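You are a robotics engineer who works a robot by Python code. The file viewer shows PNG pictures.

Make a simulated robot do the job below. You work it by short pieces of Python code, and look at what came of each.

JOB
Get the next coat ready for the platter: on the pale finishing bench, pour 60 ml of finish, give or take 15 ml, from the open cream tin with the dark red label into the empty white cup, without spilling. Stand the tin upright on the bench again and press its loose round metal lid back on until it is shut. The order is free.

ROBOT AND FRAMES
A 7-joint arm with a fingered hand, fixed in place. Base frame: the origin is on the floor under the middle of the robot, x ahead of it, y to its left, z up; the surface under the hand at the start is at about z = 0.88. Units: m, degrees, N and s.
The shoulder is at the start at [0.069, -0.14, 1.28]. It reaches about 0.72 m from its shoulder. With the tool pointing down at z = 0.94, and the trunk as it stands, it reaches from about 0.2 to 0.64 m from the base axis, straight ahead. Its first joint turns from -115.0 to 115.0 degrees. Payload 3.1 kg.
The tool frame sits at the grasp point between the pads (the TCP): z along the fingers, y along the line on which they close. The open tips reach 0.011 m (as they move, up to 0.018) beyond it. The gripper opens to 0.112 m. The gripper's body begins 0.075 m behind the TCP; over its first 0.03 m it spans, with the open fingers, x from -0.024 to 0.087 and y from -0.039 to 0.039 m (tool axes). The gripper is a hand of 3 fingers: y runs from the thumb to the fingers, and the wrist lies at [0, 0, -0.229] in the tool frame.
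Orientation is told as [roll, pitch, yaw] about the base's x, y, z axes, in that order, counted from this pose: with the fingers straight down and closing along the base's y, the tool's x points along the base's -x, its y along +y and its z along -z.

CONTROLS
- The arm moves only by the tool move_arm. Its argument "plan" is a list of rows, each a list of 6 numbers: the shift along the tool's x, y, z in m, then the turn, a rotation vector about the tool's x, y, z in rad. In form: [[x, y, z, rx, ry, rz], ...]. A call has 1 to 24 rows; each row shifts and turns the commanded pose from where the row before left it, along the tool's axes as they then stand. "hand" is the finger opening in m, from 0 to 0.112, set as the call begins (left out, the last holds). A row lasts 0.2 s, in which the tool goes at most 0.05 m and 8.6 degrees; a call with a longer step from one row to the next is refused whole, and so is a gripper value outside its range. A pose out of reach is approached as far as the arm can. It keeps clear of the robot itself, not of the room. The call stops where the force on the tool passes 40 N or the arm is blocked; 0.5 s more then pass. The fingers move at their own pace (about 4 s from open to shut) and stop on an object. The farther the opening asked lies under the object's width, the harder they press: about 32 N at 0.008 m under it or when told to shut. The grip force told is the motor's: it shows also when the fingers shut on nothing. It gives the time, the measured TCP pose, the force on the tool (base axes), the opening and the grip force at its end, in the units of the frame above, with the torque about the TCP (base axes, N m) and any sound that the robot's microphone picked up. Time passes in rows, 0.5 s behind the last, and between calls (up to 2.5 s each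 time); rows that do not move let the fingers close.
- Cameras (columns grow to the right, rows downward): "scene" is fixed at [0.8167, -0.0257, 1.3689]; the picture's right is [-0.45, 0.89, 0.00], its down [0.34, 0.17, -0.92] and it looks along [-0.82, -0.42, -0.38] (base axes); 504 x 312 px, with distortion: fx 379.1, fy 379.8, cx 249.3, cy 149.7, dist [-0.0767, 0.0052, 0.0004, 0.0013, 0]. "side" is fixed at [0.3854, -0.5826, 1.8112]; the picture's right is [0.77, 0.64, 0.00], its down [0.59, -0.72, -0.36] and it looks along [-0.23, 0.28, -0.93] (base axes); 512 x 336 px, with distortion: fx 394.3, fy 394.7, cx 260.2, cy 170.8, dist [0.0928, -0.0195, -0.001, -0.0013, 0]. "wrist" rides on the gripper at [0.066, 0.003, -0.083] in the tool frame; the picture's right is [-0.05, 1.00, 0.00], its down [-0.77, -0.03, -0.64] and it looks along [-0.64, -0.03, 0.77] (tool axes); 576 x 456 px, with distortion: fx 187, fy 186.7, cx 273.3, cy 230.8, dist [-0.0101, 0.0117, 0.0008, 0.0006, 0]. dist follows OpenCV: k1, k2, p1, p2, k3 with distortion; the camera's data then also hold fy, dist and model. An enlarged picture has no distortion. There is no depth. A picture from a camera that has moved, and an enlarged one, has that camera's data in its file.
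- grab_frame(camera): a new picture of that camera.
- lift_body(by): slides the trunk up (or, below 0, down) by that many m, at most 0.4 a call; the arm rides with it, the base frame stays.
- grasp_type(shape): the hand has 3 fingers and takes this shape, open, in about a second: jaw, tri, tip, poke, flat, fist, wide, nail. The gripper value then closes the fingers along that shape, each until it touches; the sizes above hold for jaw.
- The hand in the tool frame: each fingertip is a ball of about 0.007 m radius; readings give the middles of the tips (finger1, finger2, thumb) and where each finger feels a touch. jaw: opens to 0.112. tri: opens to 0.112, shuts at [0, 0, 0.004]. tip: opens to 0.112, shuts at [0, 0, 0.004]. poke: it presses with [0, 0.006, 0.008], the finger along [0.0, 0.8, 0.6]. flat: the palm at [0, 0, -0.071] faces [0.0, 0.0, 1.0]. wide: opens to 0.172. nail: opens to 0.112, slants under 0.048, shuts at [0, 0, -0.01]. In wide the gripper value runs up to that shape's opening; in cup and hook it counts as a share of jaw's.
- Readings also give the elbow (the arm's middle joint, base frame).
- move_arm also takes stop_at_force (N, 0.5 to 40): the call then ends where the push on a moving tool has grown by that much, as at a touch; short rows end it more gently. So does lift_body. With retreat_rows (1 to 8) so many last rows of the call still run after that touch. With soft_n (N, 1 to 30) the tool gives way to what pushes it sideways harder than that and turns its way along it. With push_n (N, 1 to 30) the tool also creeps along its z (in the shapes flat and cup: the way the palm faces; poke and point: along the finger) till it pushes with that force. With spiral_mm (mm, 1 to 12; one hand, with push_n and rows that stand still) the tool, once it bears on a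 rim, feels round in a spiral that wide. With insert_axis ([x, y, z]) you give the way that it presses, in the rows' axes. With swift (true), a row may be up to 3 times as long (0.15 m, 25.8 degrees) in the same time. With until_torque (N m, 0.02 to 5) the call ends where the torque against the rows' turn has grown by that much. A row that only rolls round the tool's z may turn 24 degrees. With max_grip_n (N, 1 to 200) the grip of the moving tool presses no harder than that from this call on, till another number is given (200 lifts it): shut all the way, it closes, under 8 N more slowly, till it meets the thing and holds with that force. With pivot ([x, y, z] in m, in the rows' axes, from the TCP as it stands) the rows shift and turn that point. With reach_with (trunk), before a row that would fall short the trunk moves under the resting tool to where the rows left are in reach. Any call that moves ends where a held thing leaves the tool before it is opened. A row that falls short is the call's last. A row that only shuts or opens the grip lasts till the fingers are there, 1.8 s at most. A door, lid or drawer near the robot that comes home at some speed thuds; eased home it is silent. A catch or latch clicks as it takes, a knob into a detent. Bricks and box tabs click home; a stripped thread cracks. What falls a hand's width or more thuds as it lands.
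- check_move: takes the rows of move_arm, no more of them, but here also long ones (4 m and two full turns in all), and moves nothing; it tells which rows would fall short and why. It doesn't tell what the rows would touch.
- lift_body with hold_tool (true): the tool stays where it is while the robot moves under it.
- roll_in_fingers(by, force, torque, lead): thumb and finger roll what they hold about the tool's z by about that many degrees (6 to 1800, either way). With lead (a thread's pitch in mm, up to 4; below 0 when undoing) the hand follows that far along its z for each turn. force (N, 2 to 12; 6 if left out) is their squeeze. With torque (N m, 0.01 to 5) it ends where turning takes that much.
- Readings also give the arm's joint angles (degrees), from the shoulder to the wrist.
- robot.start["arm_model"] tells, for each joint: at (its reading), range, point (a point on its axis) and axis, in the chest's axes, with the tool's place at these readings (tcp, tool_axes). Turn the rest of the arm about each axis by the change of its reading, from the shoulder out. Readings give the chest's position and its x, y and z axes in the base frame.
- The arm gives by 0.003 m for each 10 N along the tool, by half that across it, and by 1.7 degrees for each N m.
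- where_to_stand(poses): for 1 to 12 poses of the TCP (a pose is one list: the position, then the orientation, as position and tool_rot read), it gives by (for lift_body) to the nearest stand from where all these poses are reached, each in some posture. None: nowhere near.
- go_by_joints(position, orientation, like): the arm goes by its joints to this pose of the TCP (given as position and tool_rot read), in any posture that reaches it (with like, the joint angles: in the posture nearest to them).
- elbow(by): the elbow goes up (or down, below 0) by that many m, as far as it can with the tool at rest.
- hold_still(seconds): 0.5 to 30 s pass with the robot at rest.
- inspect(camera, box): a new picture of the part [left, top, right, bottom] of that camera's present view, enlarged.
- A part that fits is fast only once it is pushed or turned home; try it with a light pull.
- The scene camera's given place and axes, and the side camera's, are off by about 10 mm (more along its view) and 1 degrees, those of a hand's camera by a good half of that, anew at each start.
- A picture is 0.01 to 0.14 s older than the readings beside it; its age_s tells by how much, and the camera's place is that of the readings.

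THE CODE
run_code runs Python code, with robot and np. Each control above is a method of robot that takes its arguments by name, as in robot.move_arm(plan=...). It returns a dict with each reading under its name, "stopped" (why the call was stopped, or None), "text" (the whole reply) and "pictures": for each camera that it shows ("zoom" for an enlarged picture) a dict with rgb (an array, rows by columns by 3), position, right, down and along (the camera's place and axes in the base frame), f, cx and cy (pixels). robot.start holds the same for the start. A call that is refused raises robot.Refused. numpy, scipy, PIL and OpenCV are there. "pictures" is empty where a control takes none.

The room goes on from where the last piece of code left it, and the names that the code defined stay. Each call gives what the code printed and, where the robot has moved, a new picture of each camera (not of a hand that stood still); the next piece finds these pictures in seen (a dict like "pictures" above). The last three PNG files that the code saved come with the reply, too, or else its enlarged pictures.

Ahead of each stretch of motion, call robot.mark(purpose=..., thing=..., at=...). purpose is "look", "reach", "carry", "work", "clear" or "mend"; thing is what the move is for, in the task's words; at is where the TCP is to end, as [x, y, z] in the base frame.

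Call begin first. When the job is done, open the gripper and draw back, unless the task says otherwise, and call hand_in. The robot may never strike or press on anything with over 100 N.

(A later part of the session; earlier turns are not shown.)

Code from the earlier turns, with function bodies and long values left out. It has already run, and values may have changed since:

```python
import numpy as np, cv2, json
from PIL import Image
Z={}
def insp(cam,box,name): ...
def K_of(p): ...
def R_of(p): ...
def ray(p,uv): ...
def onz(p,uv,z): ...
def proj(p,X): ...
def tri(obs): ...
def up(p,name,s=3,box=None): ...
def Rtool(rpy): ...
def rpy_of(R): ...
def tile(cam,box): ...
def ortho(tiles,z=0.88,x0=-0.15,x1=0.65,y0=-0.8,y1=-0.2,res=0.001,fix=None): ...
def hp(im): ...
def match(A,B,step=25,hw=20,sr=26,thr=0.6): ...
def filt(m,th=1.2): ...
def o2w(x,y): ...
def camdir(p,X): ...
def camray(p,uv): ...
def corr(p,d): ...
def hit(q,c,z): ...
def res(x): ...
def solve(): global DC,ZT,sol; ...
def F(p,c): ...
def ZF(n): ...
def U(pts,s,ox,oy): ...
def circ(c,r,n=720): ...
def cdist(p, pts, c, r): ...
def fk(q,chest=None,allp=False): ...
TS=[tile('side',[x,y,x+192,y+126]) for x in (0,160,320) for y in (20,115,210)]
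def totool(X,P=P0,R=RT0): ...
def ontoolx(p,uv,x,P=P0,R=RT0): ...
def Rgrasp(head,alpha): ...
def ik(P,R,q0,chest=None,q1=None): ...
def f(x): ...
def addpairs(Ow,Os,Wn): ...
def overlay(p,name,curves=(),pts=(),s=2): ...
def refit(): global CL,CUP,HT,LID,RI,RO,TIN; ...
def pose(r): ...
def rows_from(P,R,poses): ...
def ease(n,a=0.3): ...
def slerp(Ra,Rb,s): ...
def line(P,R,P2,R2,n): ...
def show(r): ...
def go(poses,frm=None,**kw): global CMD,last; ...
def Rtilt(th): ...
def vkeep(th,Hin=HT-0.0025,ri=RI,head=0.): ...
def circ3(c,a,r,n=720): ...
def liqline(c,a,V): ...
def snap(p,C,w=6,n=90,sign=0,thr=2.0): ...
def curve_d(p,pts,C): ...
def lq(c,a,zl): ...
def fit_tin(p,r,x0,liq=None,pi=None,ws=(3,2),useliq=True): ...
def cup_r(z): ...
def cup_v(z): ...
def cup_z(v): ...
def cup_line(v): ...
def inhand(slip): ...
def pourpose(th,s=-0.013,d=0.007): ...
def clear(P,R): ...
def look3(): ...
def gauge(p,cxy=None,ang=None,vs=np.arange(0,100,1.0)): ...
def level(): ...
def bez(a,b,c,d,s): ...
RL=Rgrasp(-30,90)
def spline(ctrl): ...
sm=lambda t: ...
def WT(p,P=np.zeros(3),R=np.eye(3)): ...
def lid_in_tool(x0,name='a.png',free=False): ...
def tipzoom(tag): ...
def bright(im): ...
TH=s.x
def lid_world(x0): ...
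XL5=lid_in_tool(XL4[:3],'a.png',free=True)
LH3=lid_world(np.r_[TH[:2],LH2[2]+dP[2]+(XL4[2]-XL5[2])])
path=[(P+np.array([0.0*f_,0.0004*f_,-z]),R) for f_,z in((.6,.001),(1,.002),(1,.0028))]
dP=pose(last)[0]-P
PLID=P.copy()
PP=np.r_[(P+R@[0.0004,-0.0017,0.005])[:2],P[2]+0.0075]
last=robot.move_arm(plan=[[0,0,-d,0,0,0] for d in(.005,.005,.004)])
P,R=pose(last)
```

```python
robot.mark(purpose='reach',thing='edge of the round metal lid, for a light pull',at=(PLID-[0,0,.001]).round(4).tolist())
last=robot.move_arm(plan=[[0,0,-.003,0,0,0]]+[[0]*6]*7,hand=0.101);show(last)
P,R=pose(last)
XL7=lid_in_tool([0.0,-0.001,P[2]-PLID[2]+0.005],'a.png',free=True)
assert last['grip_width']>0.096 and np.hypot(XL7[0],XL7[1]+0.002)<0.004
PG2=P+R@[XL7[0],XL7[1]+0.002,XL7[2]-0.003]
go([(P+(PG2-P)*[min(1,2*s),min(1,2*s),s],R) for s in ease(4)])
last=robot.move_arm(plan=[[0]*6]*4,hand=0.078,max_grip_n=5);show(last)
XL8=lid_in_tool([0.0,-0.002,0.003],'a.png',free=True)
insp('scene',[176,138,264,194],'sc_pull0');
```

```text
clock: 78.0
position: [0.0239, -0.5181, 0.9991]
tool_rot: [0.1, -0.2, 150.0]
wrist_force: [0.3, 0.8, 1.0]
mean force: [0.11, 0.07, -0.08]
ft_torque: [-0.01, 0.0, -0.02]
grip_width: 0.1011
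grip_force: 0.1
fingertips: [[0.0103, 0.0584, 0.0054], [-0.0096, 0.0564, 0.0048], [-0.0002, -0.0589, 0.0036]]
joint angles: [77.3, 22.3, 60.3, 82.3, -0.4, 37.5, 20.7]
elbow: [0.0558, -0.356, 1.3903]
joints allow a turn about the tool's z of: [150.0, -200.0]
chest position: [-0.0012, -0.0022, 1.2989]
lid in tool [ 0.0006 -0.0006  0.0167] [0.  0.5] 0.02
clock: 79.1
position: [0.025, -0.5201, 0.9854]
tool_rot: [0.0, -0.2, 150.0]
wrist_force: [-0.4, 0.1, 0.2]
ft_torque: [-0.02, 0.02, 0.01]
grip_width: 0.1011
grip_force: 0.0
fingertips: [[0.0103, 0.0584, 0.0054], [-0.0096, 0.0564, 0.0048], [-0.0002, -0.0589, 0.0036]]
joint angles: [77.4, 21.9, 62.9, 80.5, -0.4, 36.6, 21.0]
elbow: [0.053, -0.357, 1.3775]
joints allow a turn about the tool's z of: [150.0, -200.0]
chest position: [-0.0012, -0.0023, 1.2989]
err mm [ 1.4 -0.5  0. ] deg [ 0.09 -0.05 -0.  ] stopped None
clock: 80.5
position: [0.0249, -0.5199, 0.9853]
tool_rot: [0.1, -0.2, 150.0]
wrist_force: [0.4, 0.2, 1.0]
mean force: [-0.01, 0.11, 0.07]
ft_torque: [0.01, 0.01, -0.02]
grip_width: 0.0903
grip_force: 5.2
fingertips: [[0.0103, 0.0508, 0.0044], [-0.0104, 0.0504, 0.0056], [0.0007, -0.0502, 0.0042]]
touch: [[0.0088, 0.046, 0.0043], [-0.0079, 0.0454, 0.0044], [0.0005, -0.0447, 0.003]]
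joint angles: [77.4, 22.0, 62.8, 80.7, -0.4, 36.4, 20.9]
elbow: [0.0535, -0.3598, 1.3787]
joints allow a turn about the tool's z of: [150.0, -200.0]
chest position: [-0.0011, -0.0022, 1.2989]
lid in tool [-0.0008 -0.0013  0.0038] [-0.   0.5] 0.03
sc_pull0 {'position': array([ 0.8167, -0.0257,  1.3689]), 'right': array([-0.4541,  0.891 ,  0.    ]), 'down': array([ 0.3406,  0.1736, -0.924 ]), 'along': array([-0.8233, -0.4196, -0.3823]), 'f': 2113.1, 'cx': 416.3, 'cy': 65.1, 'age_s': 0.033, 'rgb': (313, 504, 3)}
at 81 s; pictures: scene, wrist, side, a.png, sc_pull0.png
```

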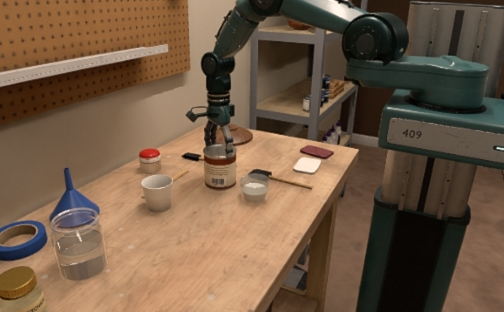

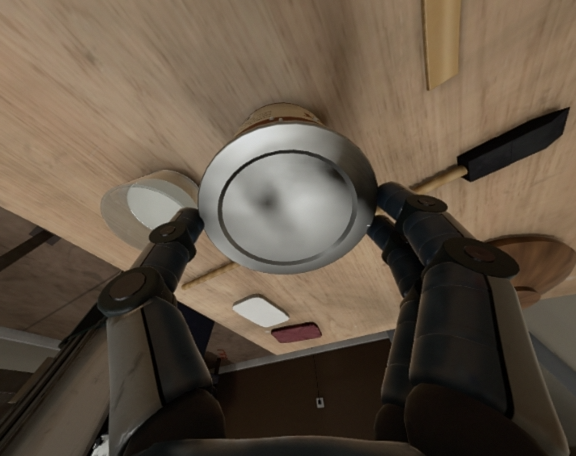

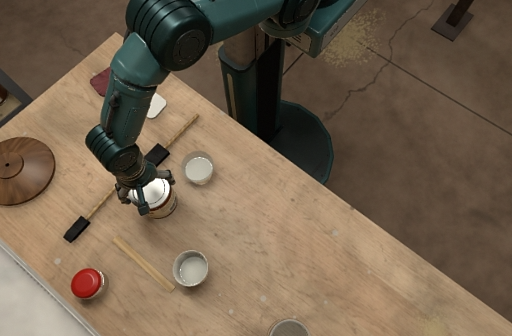

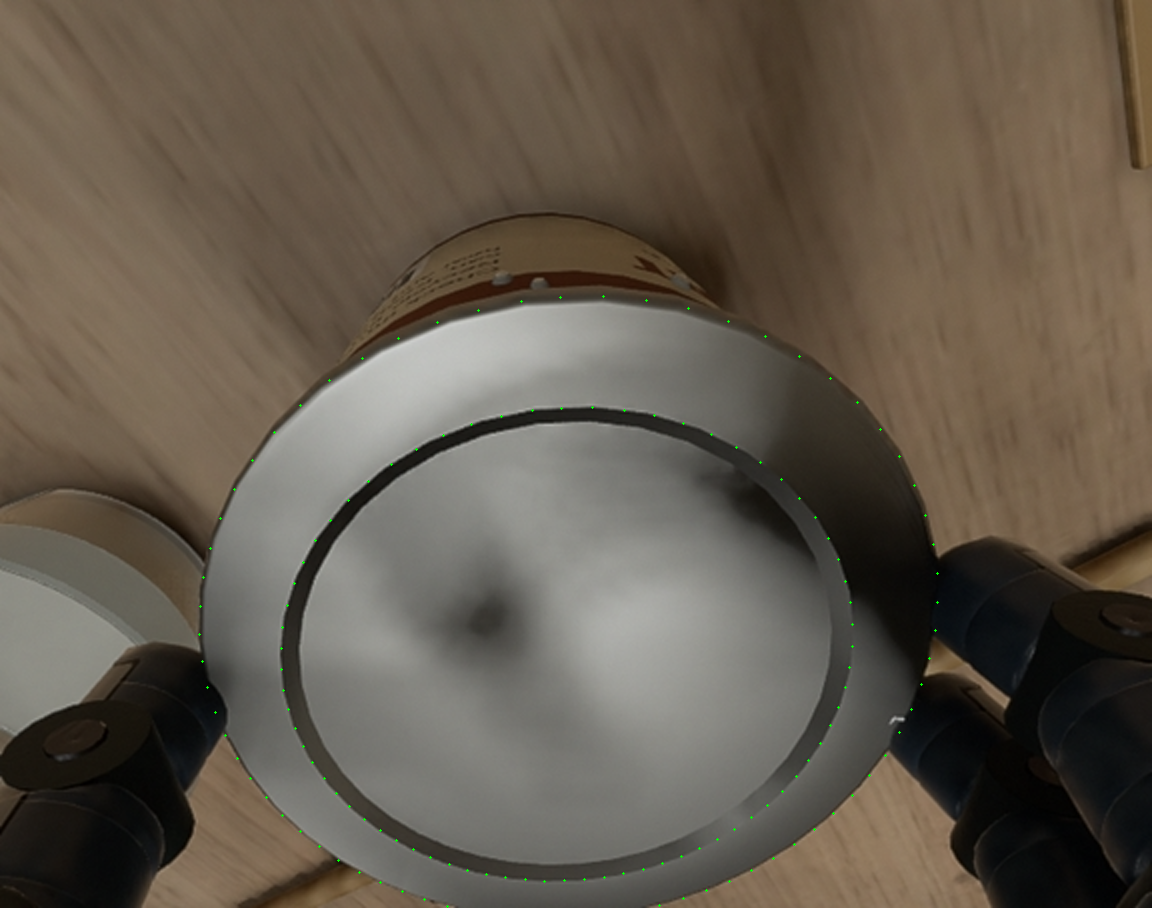

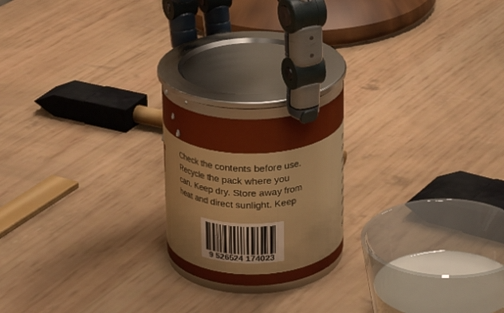

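```python
P,R=pose(last)
robot.mark(purpose='work',thing='light pull on the round metal lid',at=(P+[0,0,.0025]).round(4).tolist())
last=robot.move_arm(plan=[[0,0,-.0013,0,0,0],[0,0,-.0012,0,0,0]]+[[0]*6]*3);show(last)
XL9=lid_in_tool(XL8[:3],'a.png',free=True)
insp('scene',[176,138,264,194],'sc_pull1')
Image.fromarray(cv2.resize(np.hstack([Z['sc_pull0']['rgb'][:,130:380],Z['sc_pull1']['rgb'][:,130:380]]).astype(np.uint8),None,fx=2,fy=2,interpolation=cv2.INTER_CUBIC)).save('c.png')
```

```text
clock: 81.6
position: [0.0255, -0.5213, 0.9867]
tool_rot: [0.0, -0.2, 150.0]
wrist_force: [0.1, 0.1, -1.7]
mean force: [0.16, 0.16, -2.01]
ft_torque: [-0.01, -0.01, -0.02]
grip_width: 0.0903
grip_force: 4.7
fingertips: [[0.0103, 0.0508, 0.0044], [-0.0104, 0.0504, 0.0056], [-0.0004, -0.0509, 0.0034]]
touch: [[0.0086, 0.0462, 0.0047], [-0.0078, 0.045, 0.0046], [0.0002, -0.0448, 0.0039]]
joint angles: [77.5, 21.9, 62.7, 80.4, -0.3, 36.9, 20.9]
elbow: [0.0535, -0.3598, 1.3787]
joints allow a turn about the tool's z of: [150.0, -200.0]
chest position: [-0.0012, -0.0025, 1.2989]
lid in tool [-0.001  -0.0015  0.0052] [-0.2  0.4] 0.04
sc_pull1 {'position': array([ 0.8167, -0.0257,  1.3689]), 'right': array([-0.4541,  0.891 ,  0.    ]), 'down': array([ 0.3406,  0.1736, -0.924 ]), 'along': array([-0.8233, -0.4196, -0.3823]), 'f': 2113.1, 'cx': 416.3, 'cy': 65.1, 'age_s': 0.029, 'rgb': (313, 504, 3)}
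at 82 s; pictures: scene, wrist, side, a.png, sc_pull1.png, c.png
```

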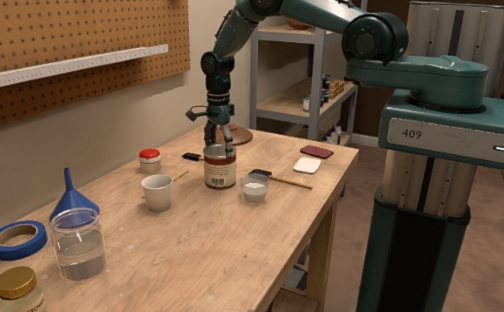

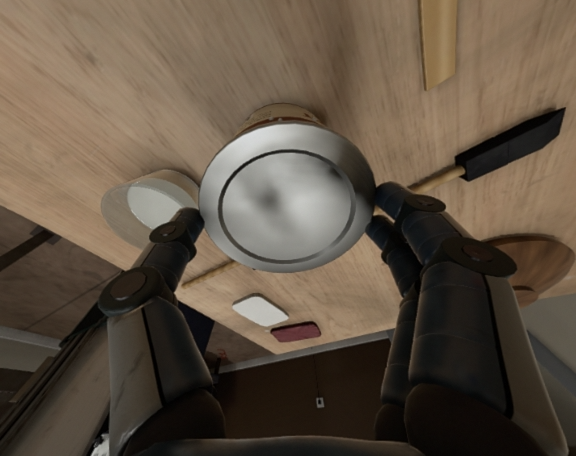

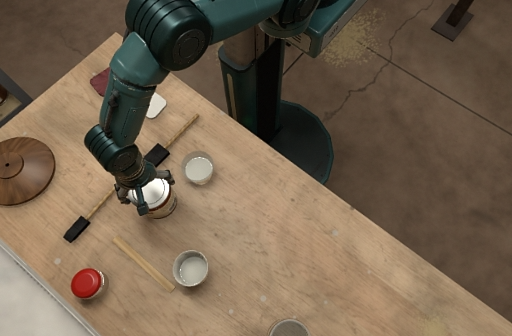

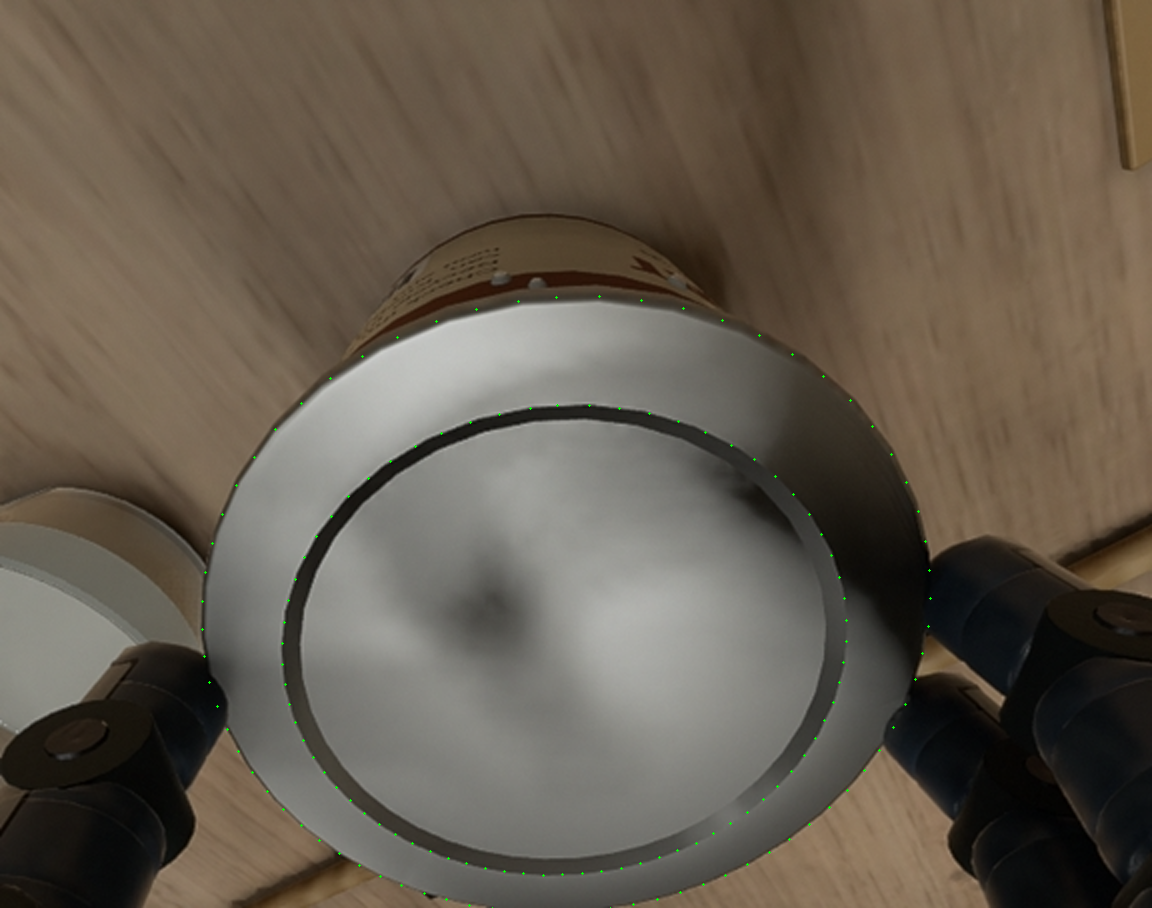

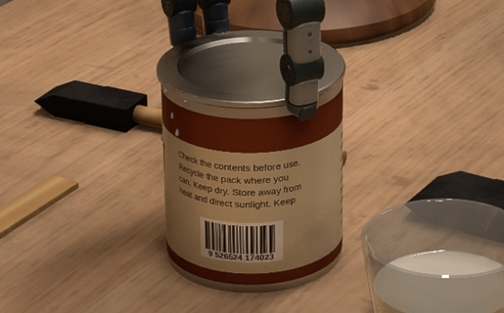

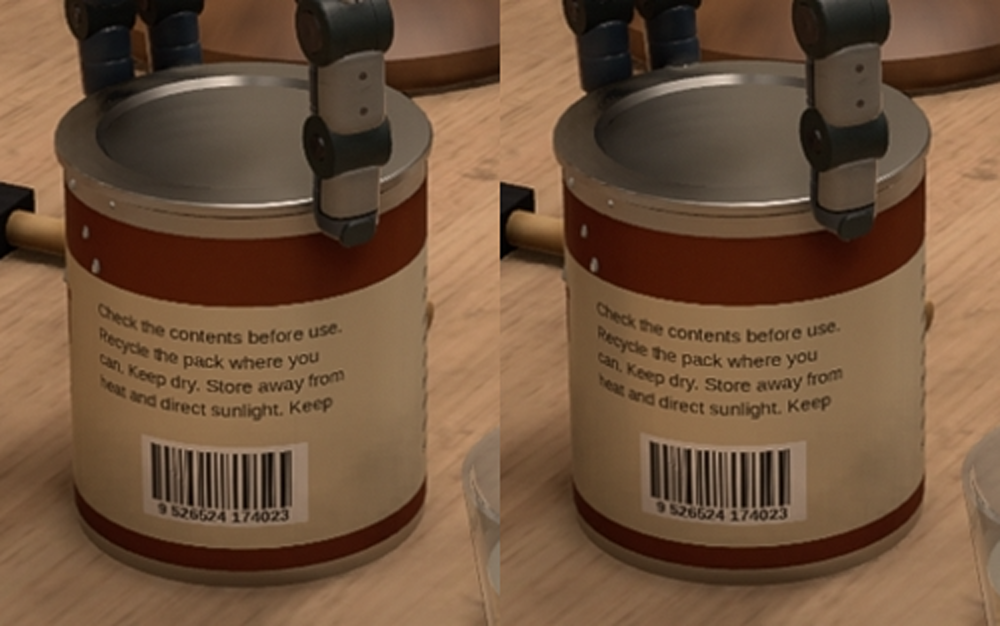

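```python
PEND=np.array([0.07,-0.44,1.15])
robot.mark(purpose='clear',thing='shut tin and its lid',at=PEND.tolist())
last=robot.move_arm(plan=[[0,0,.002,0,0,0]]+[[0]*6]*2,hand=0.112,max_grip_n=200);show(last)
assert last['grip_width']>0.104
P,R=pose(last)
sp,Ls=spline([P,P+[0,0,.06],P+[0,0,.12]+(PEND-P)*[.3,.3,0],PEND])
go([(sp(s),R) for s in ease(10)])
insp('scene',[176,138,264,194],'sc_end')
Z['sd_p']=tile('side',[148,241,234,297]);print('cup ml',gauge(ZF('sd_p'),ang=np.arange(110,270,1.))[0])
overlay(ZF('sd_p'),'b.png',[cup_line(45),cup_line(75)])
TS2=[tile('side',[x,y,x+192,y+126]) for x in (0,160,320) for y in (20,115,210)]
kw=dict(z=ZT,x0=-0.42,x1=0.55,y0=-0.8,y1=-0.23,fix=lambda p:F(p,'side'))
Image.fromarray(np.vstack([ortho(TS,**kw)[0],ortho(TS2,**kw)[0]])).save('cmp.png')
```

```text
clock: 82.7
position: [0.0251, -0.5208, 0.9839]
tool_rot: [0.1, -0.2, 150.0]
wrist_force: [0.5, -0.1, 0.6]
mean force: [-0.12, 0.02, 0.3]
ft_torque: [-0.01, -0.05, 0.01]
grip_width: 0.1122
grip_force: 0.1
fingertips: [[0.0099, 0.0618, 0.0053], [-0.0099, 0.0627, 0.0051], [0.0003, -0.0625, 0.0036]]
joint angles: [77.5, 21.9, 63.0, 80.3, -0.4, 36.7, 20.9]
elbow: [0.0525, -0.3596, 1.3748]
joints allow a turn about the tool's z of: [150.0, -200.0]
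chest position: [-0.0012, -0.0022, 1.2989]
clock: 85.0
position: [0.0686, -0.441, 1.15]
tool_rot: [0.1, -0.2, 150.0]
wrist_force: [-0.1, -0.4, -0.3]
ft_torque: [-0.02, 0.01, 0.02]
grip_width: 0.1116
grip_force: 0.1
fingertips: [[0.0105, 0.0631, 0.0045], [-0.0094, 0.0616, 0.0036], [0.0003, -0.0639, 0.004]]
joint angles: [67.8, 30.2, 22.1, 109.3, -0.3, 48.6, 22.3]
elbow: [0.1001, -0.247, 1.5051]
joints allow a turn about the tool's z of: [150.0, -210.0]
chest position: [-0.0005, -0.003, 1.3001]
err mm [-1.4 -1.   0. ] deg [0. 0. 0.] stopped None
sc_end {'position': array([ 0.8167, -0.0257,  1.3689]), 'right': array([-0.4541,  0.891 ,  0.    ]), 'down': array([ 0.3406,  0.1736, -0.924 ]), 'along': array([-0.8233, -0.4196, -0.3823]), 'f': 2113.1, 'cx': 416.3, 'cy': 65.1, 'age_s': 0.05, 'rgb': (313, 504, 3)}
cup ml 63.0
at 85 s; pictures: scene, wrist, side, sc_end.png, b.png, cmp.png
```

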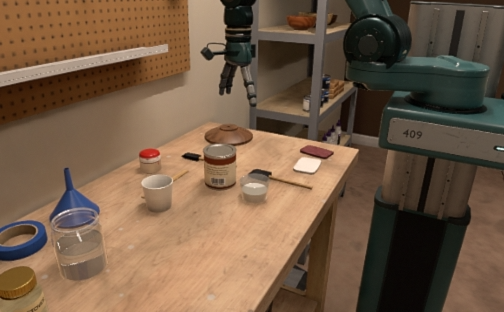

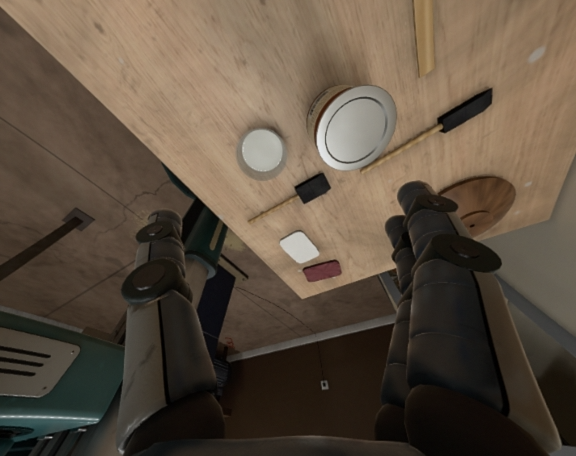

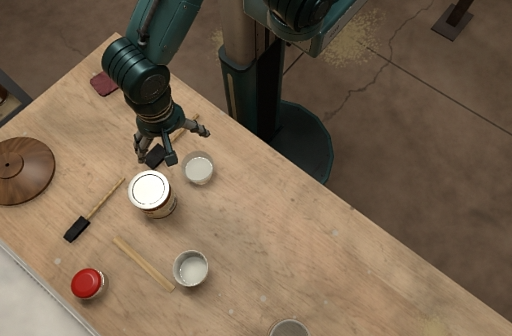

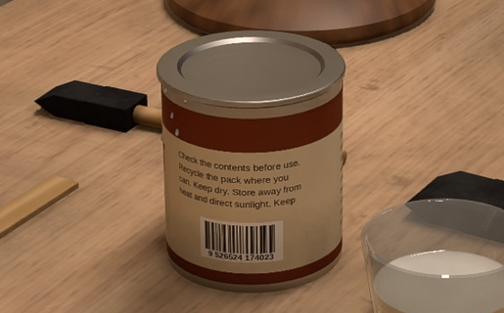

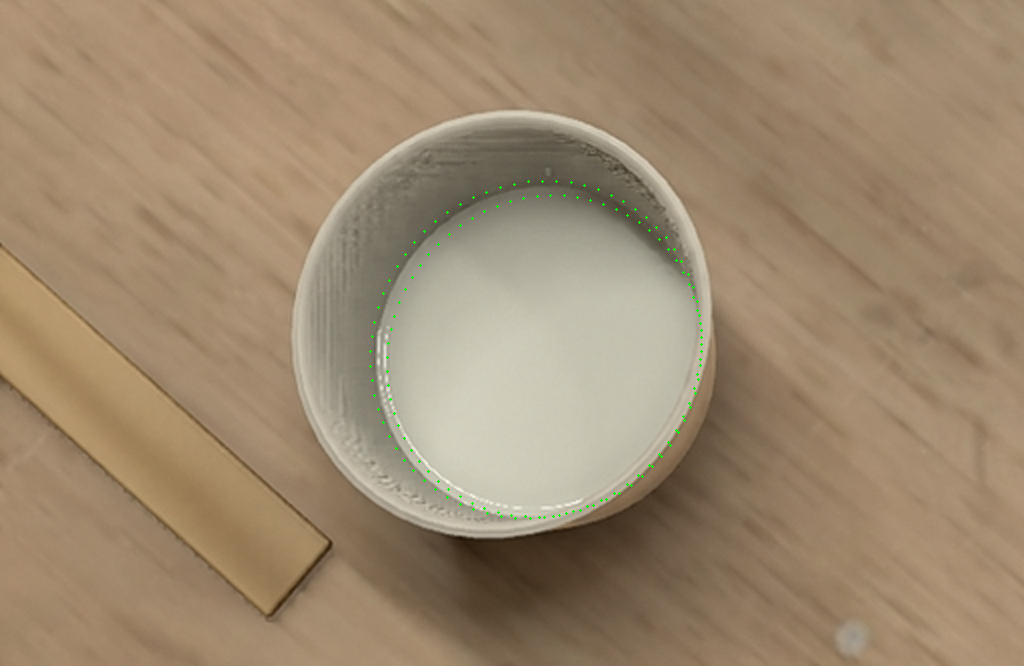

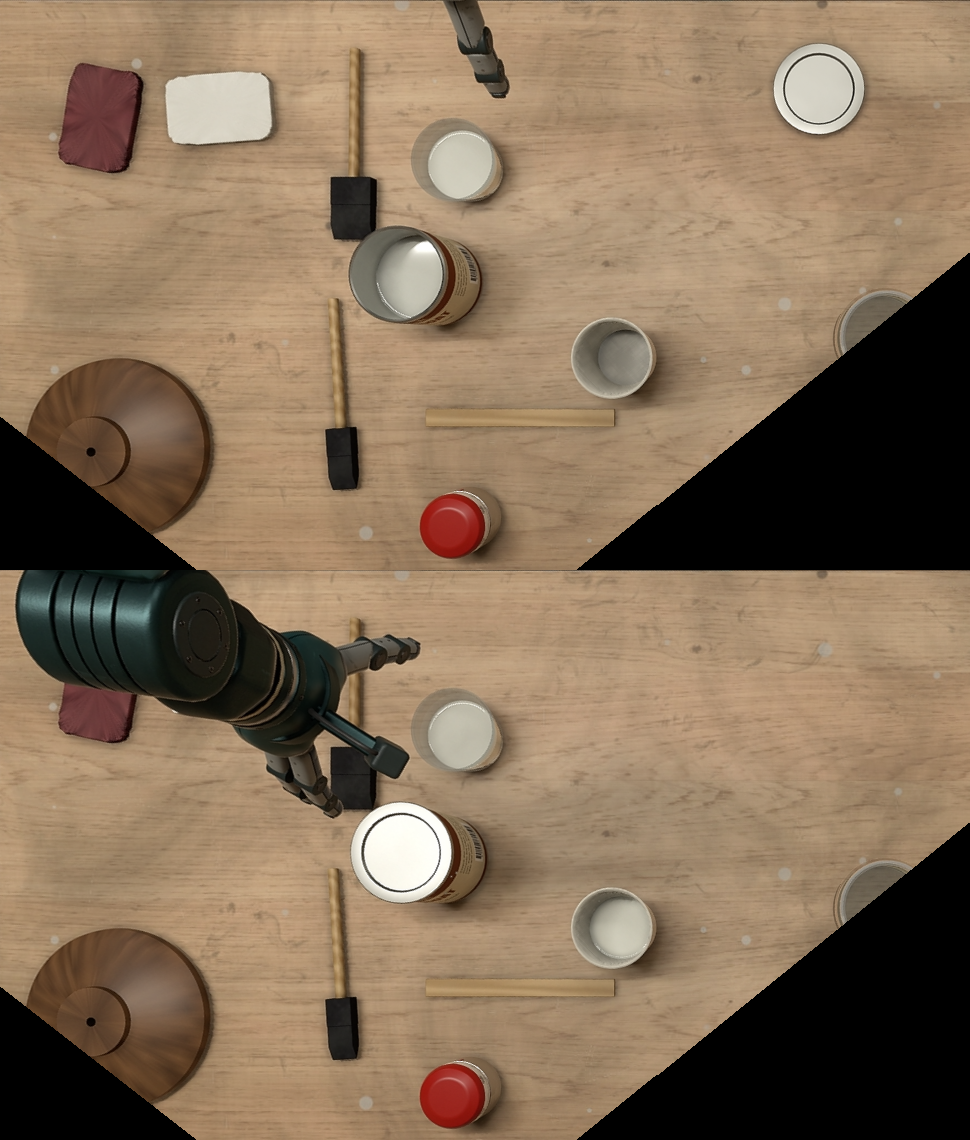

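Request:
hand_in()

```text
Handed in.
```

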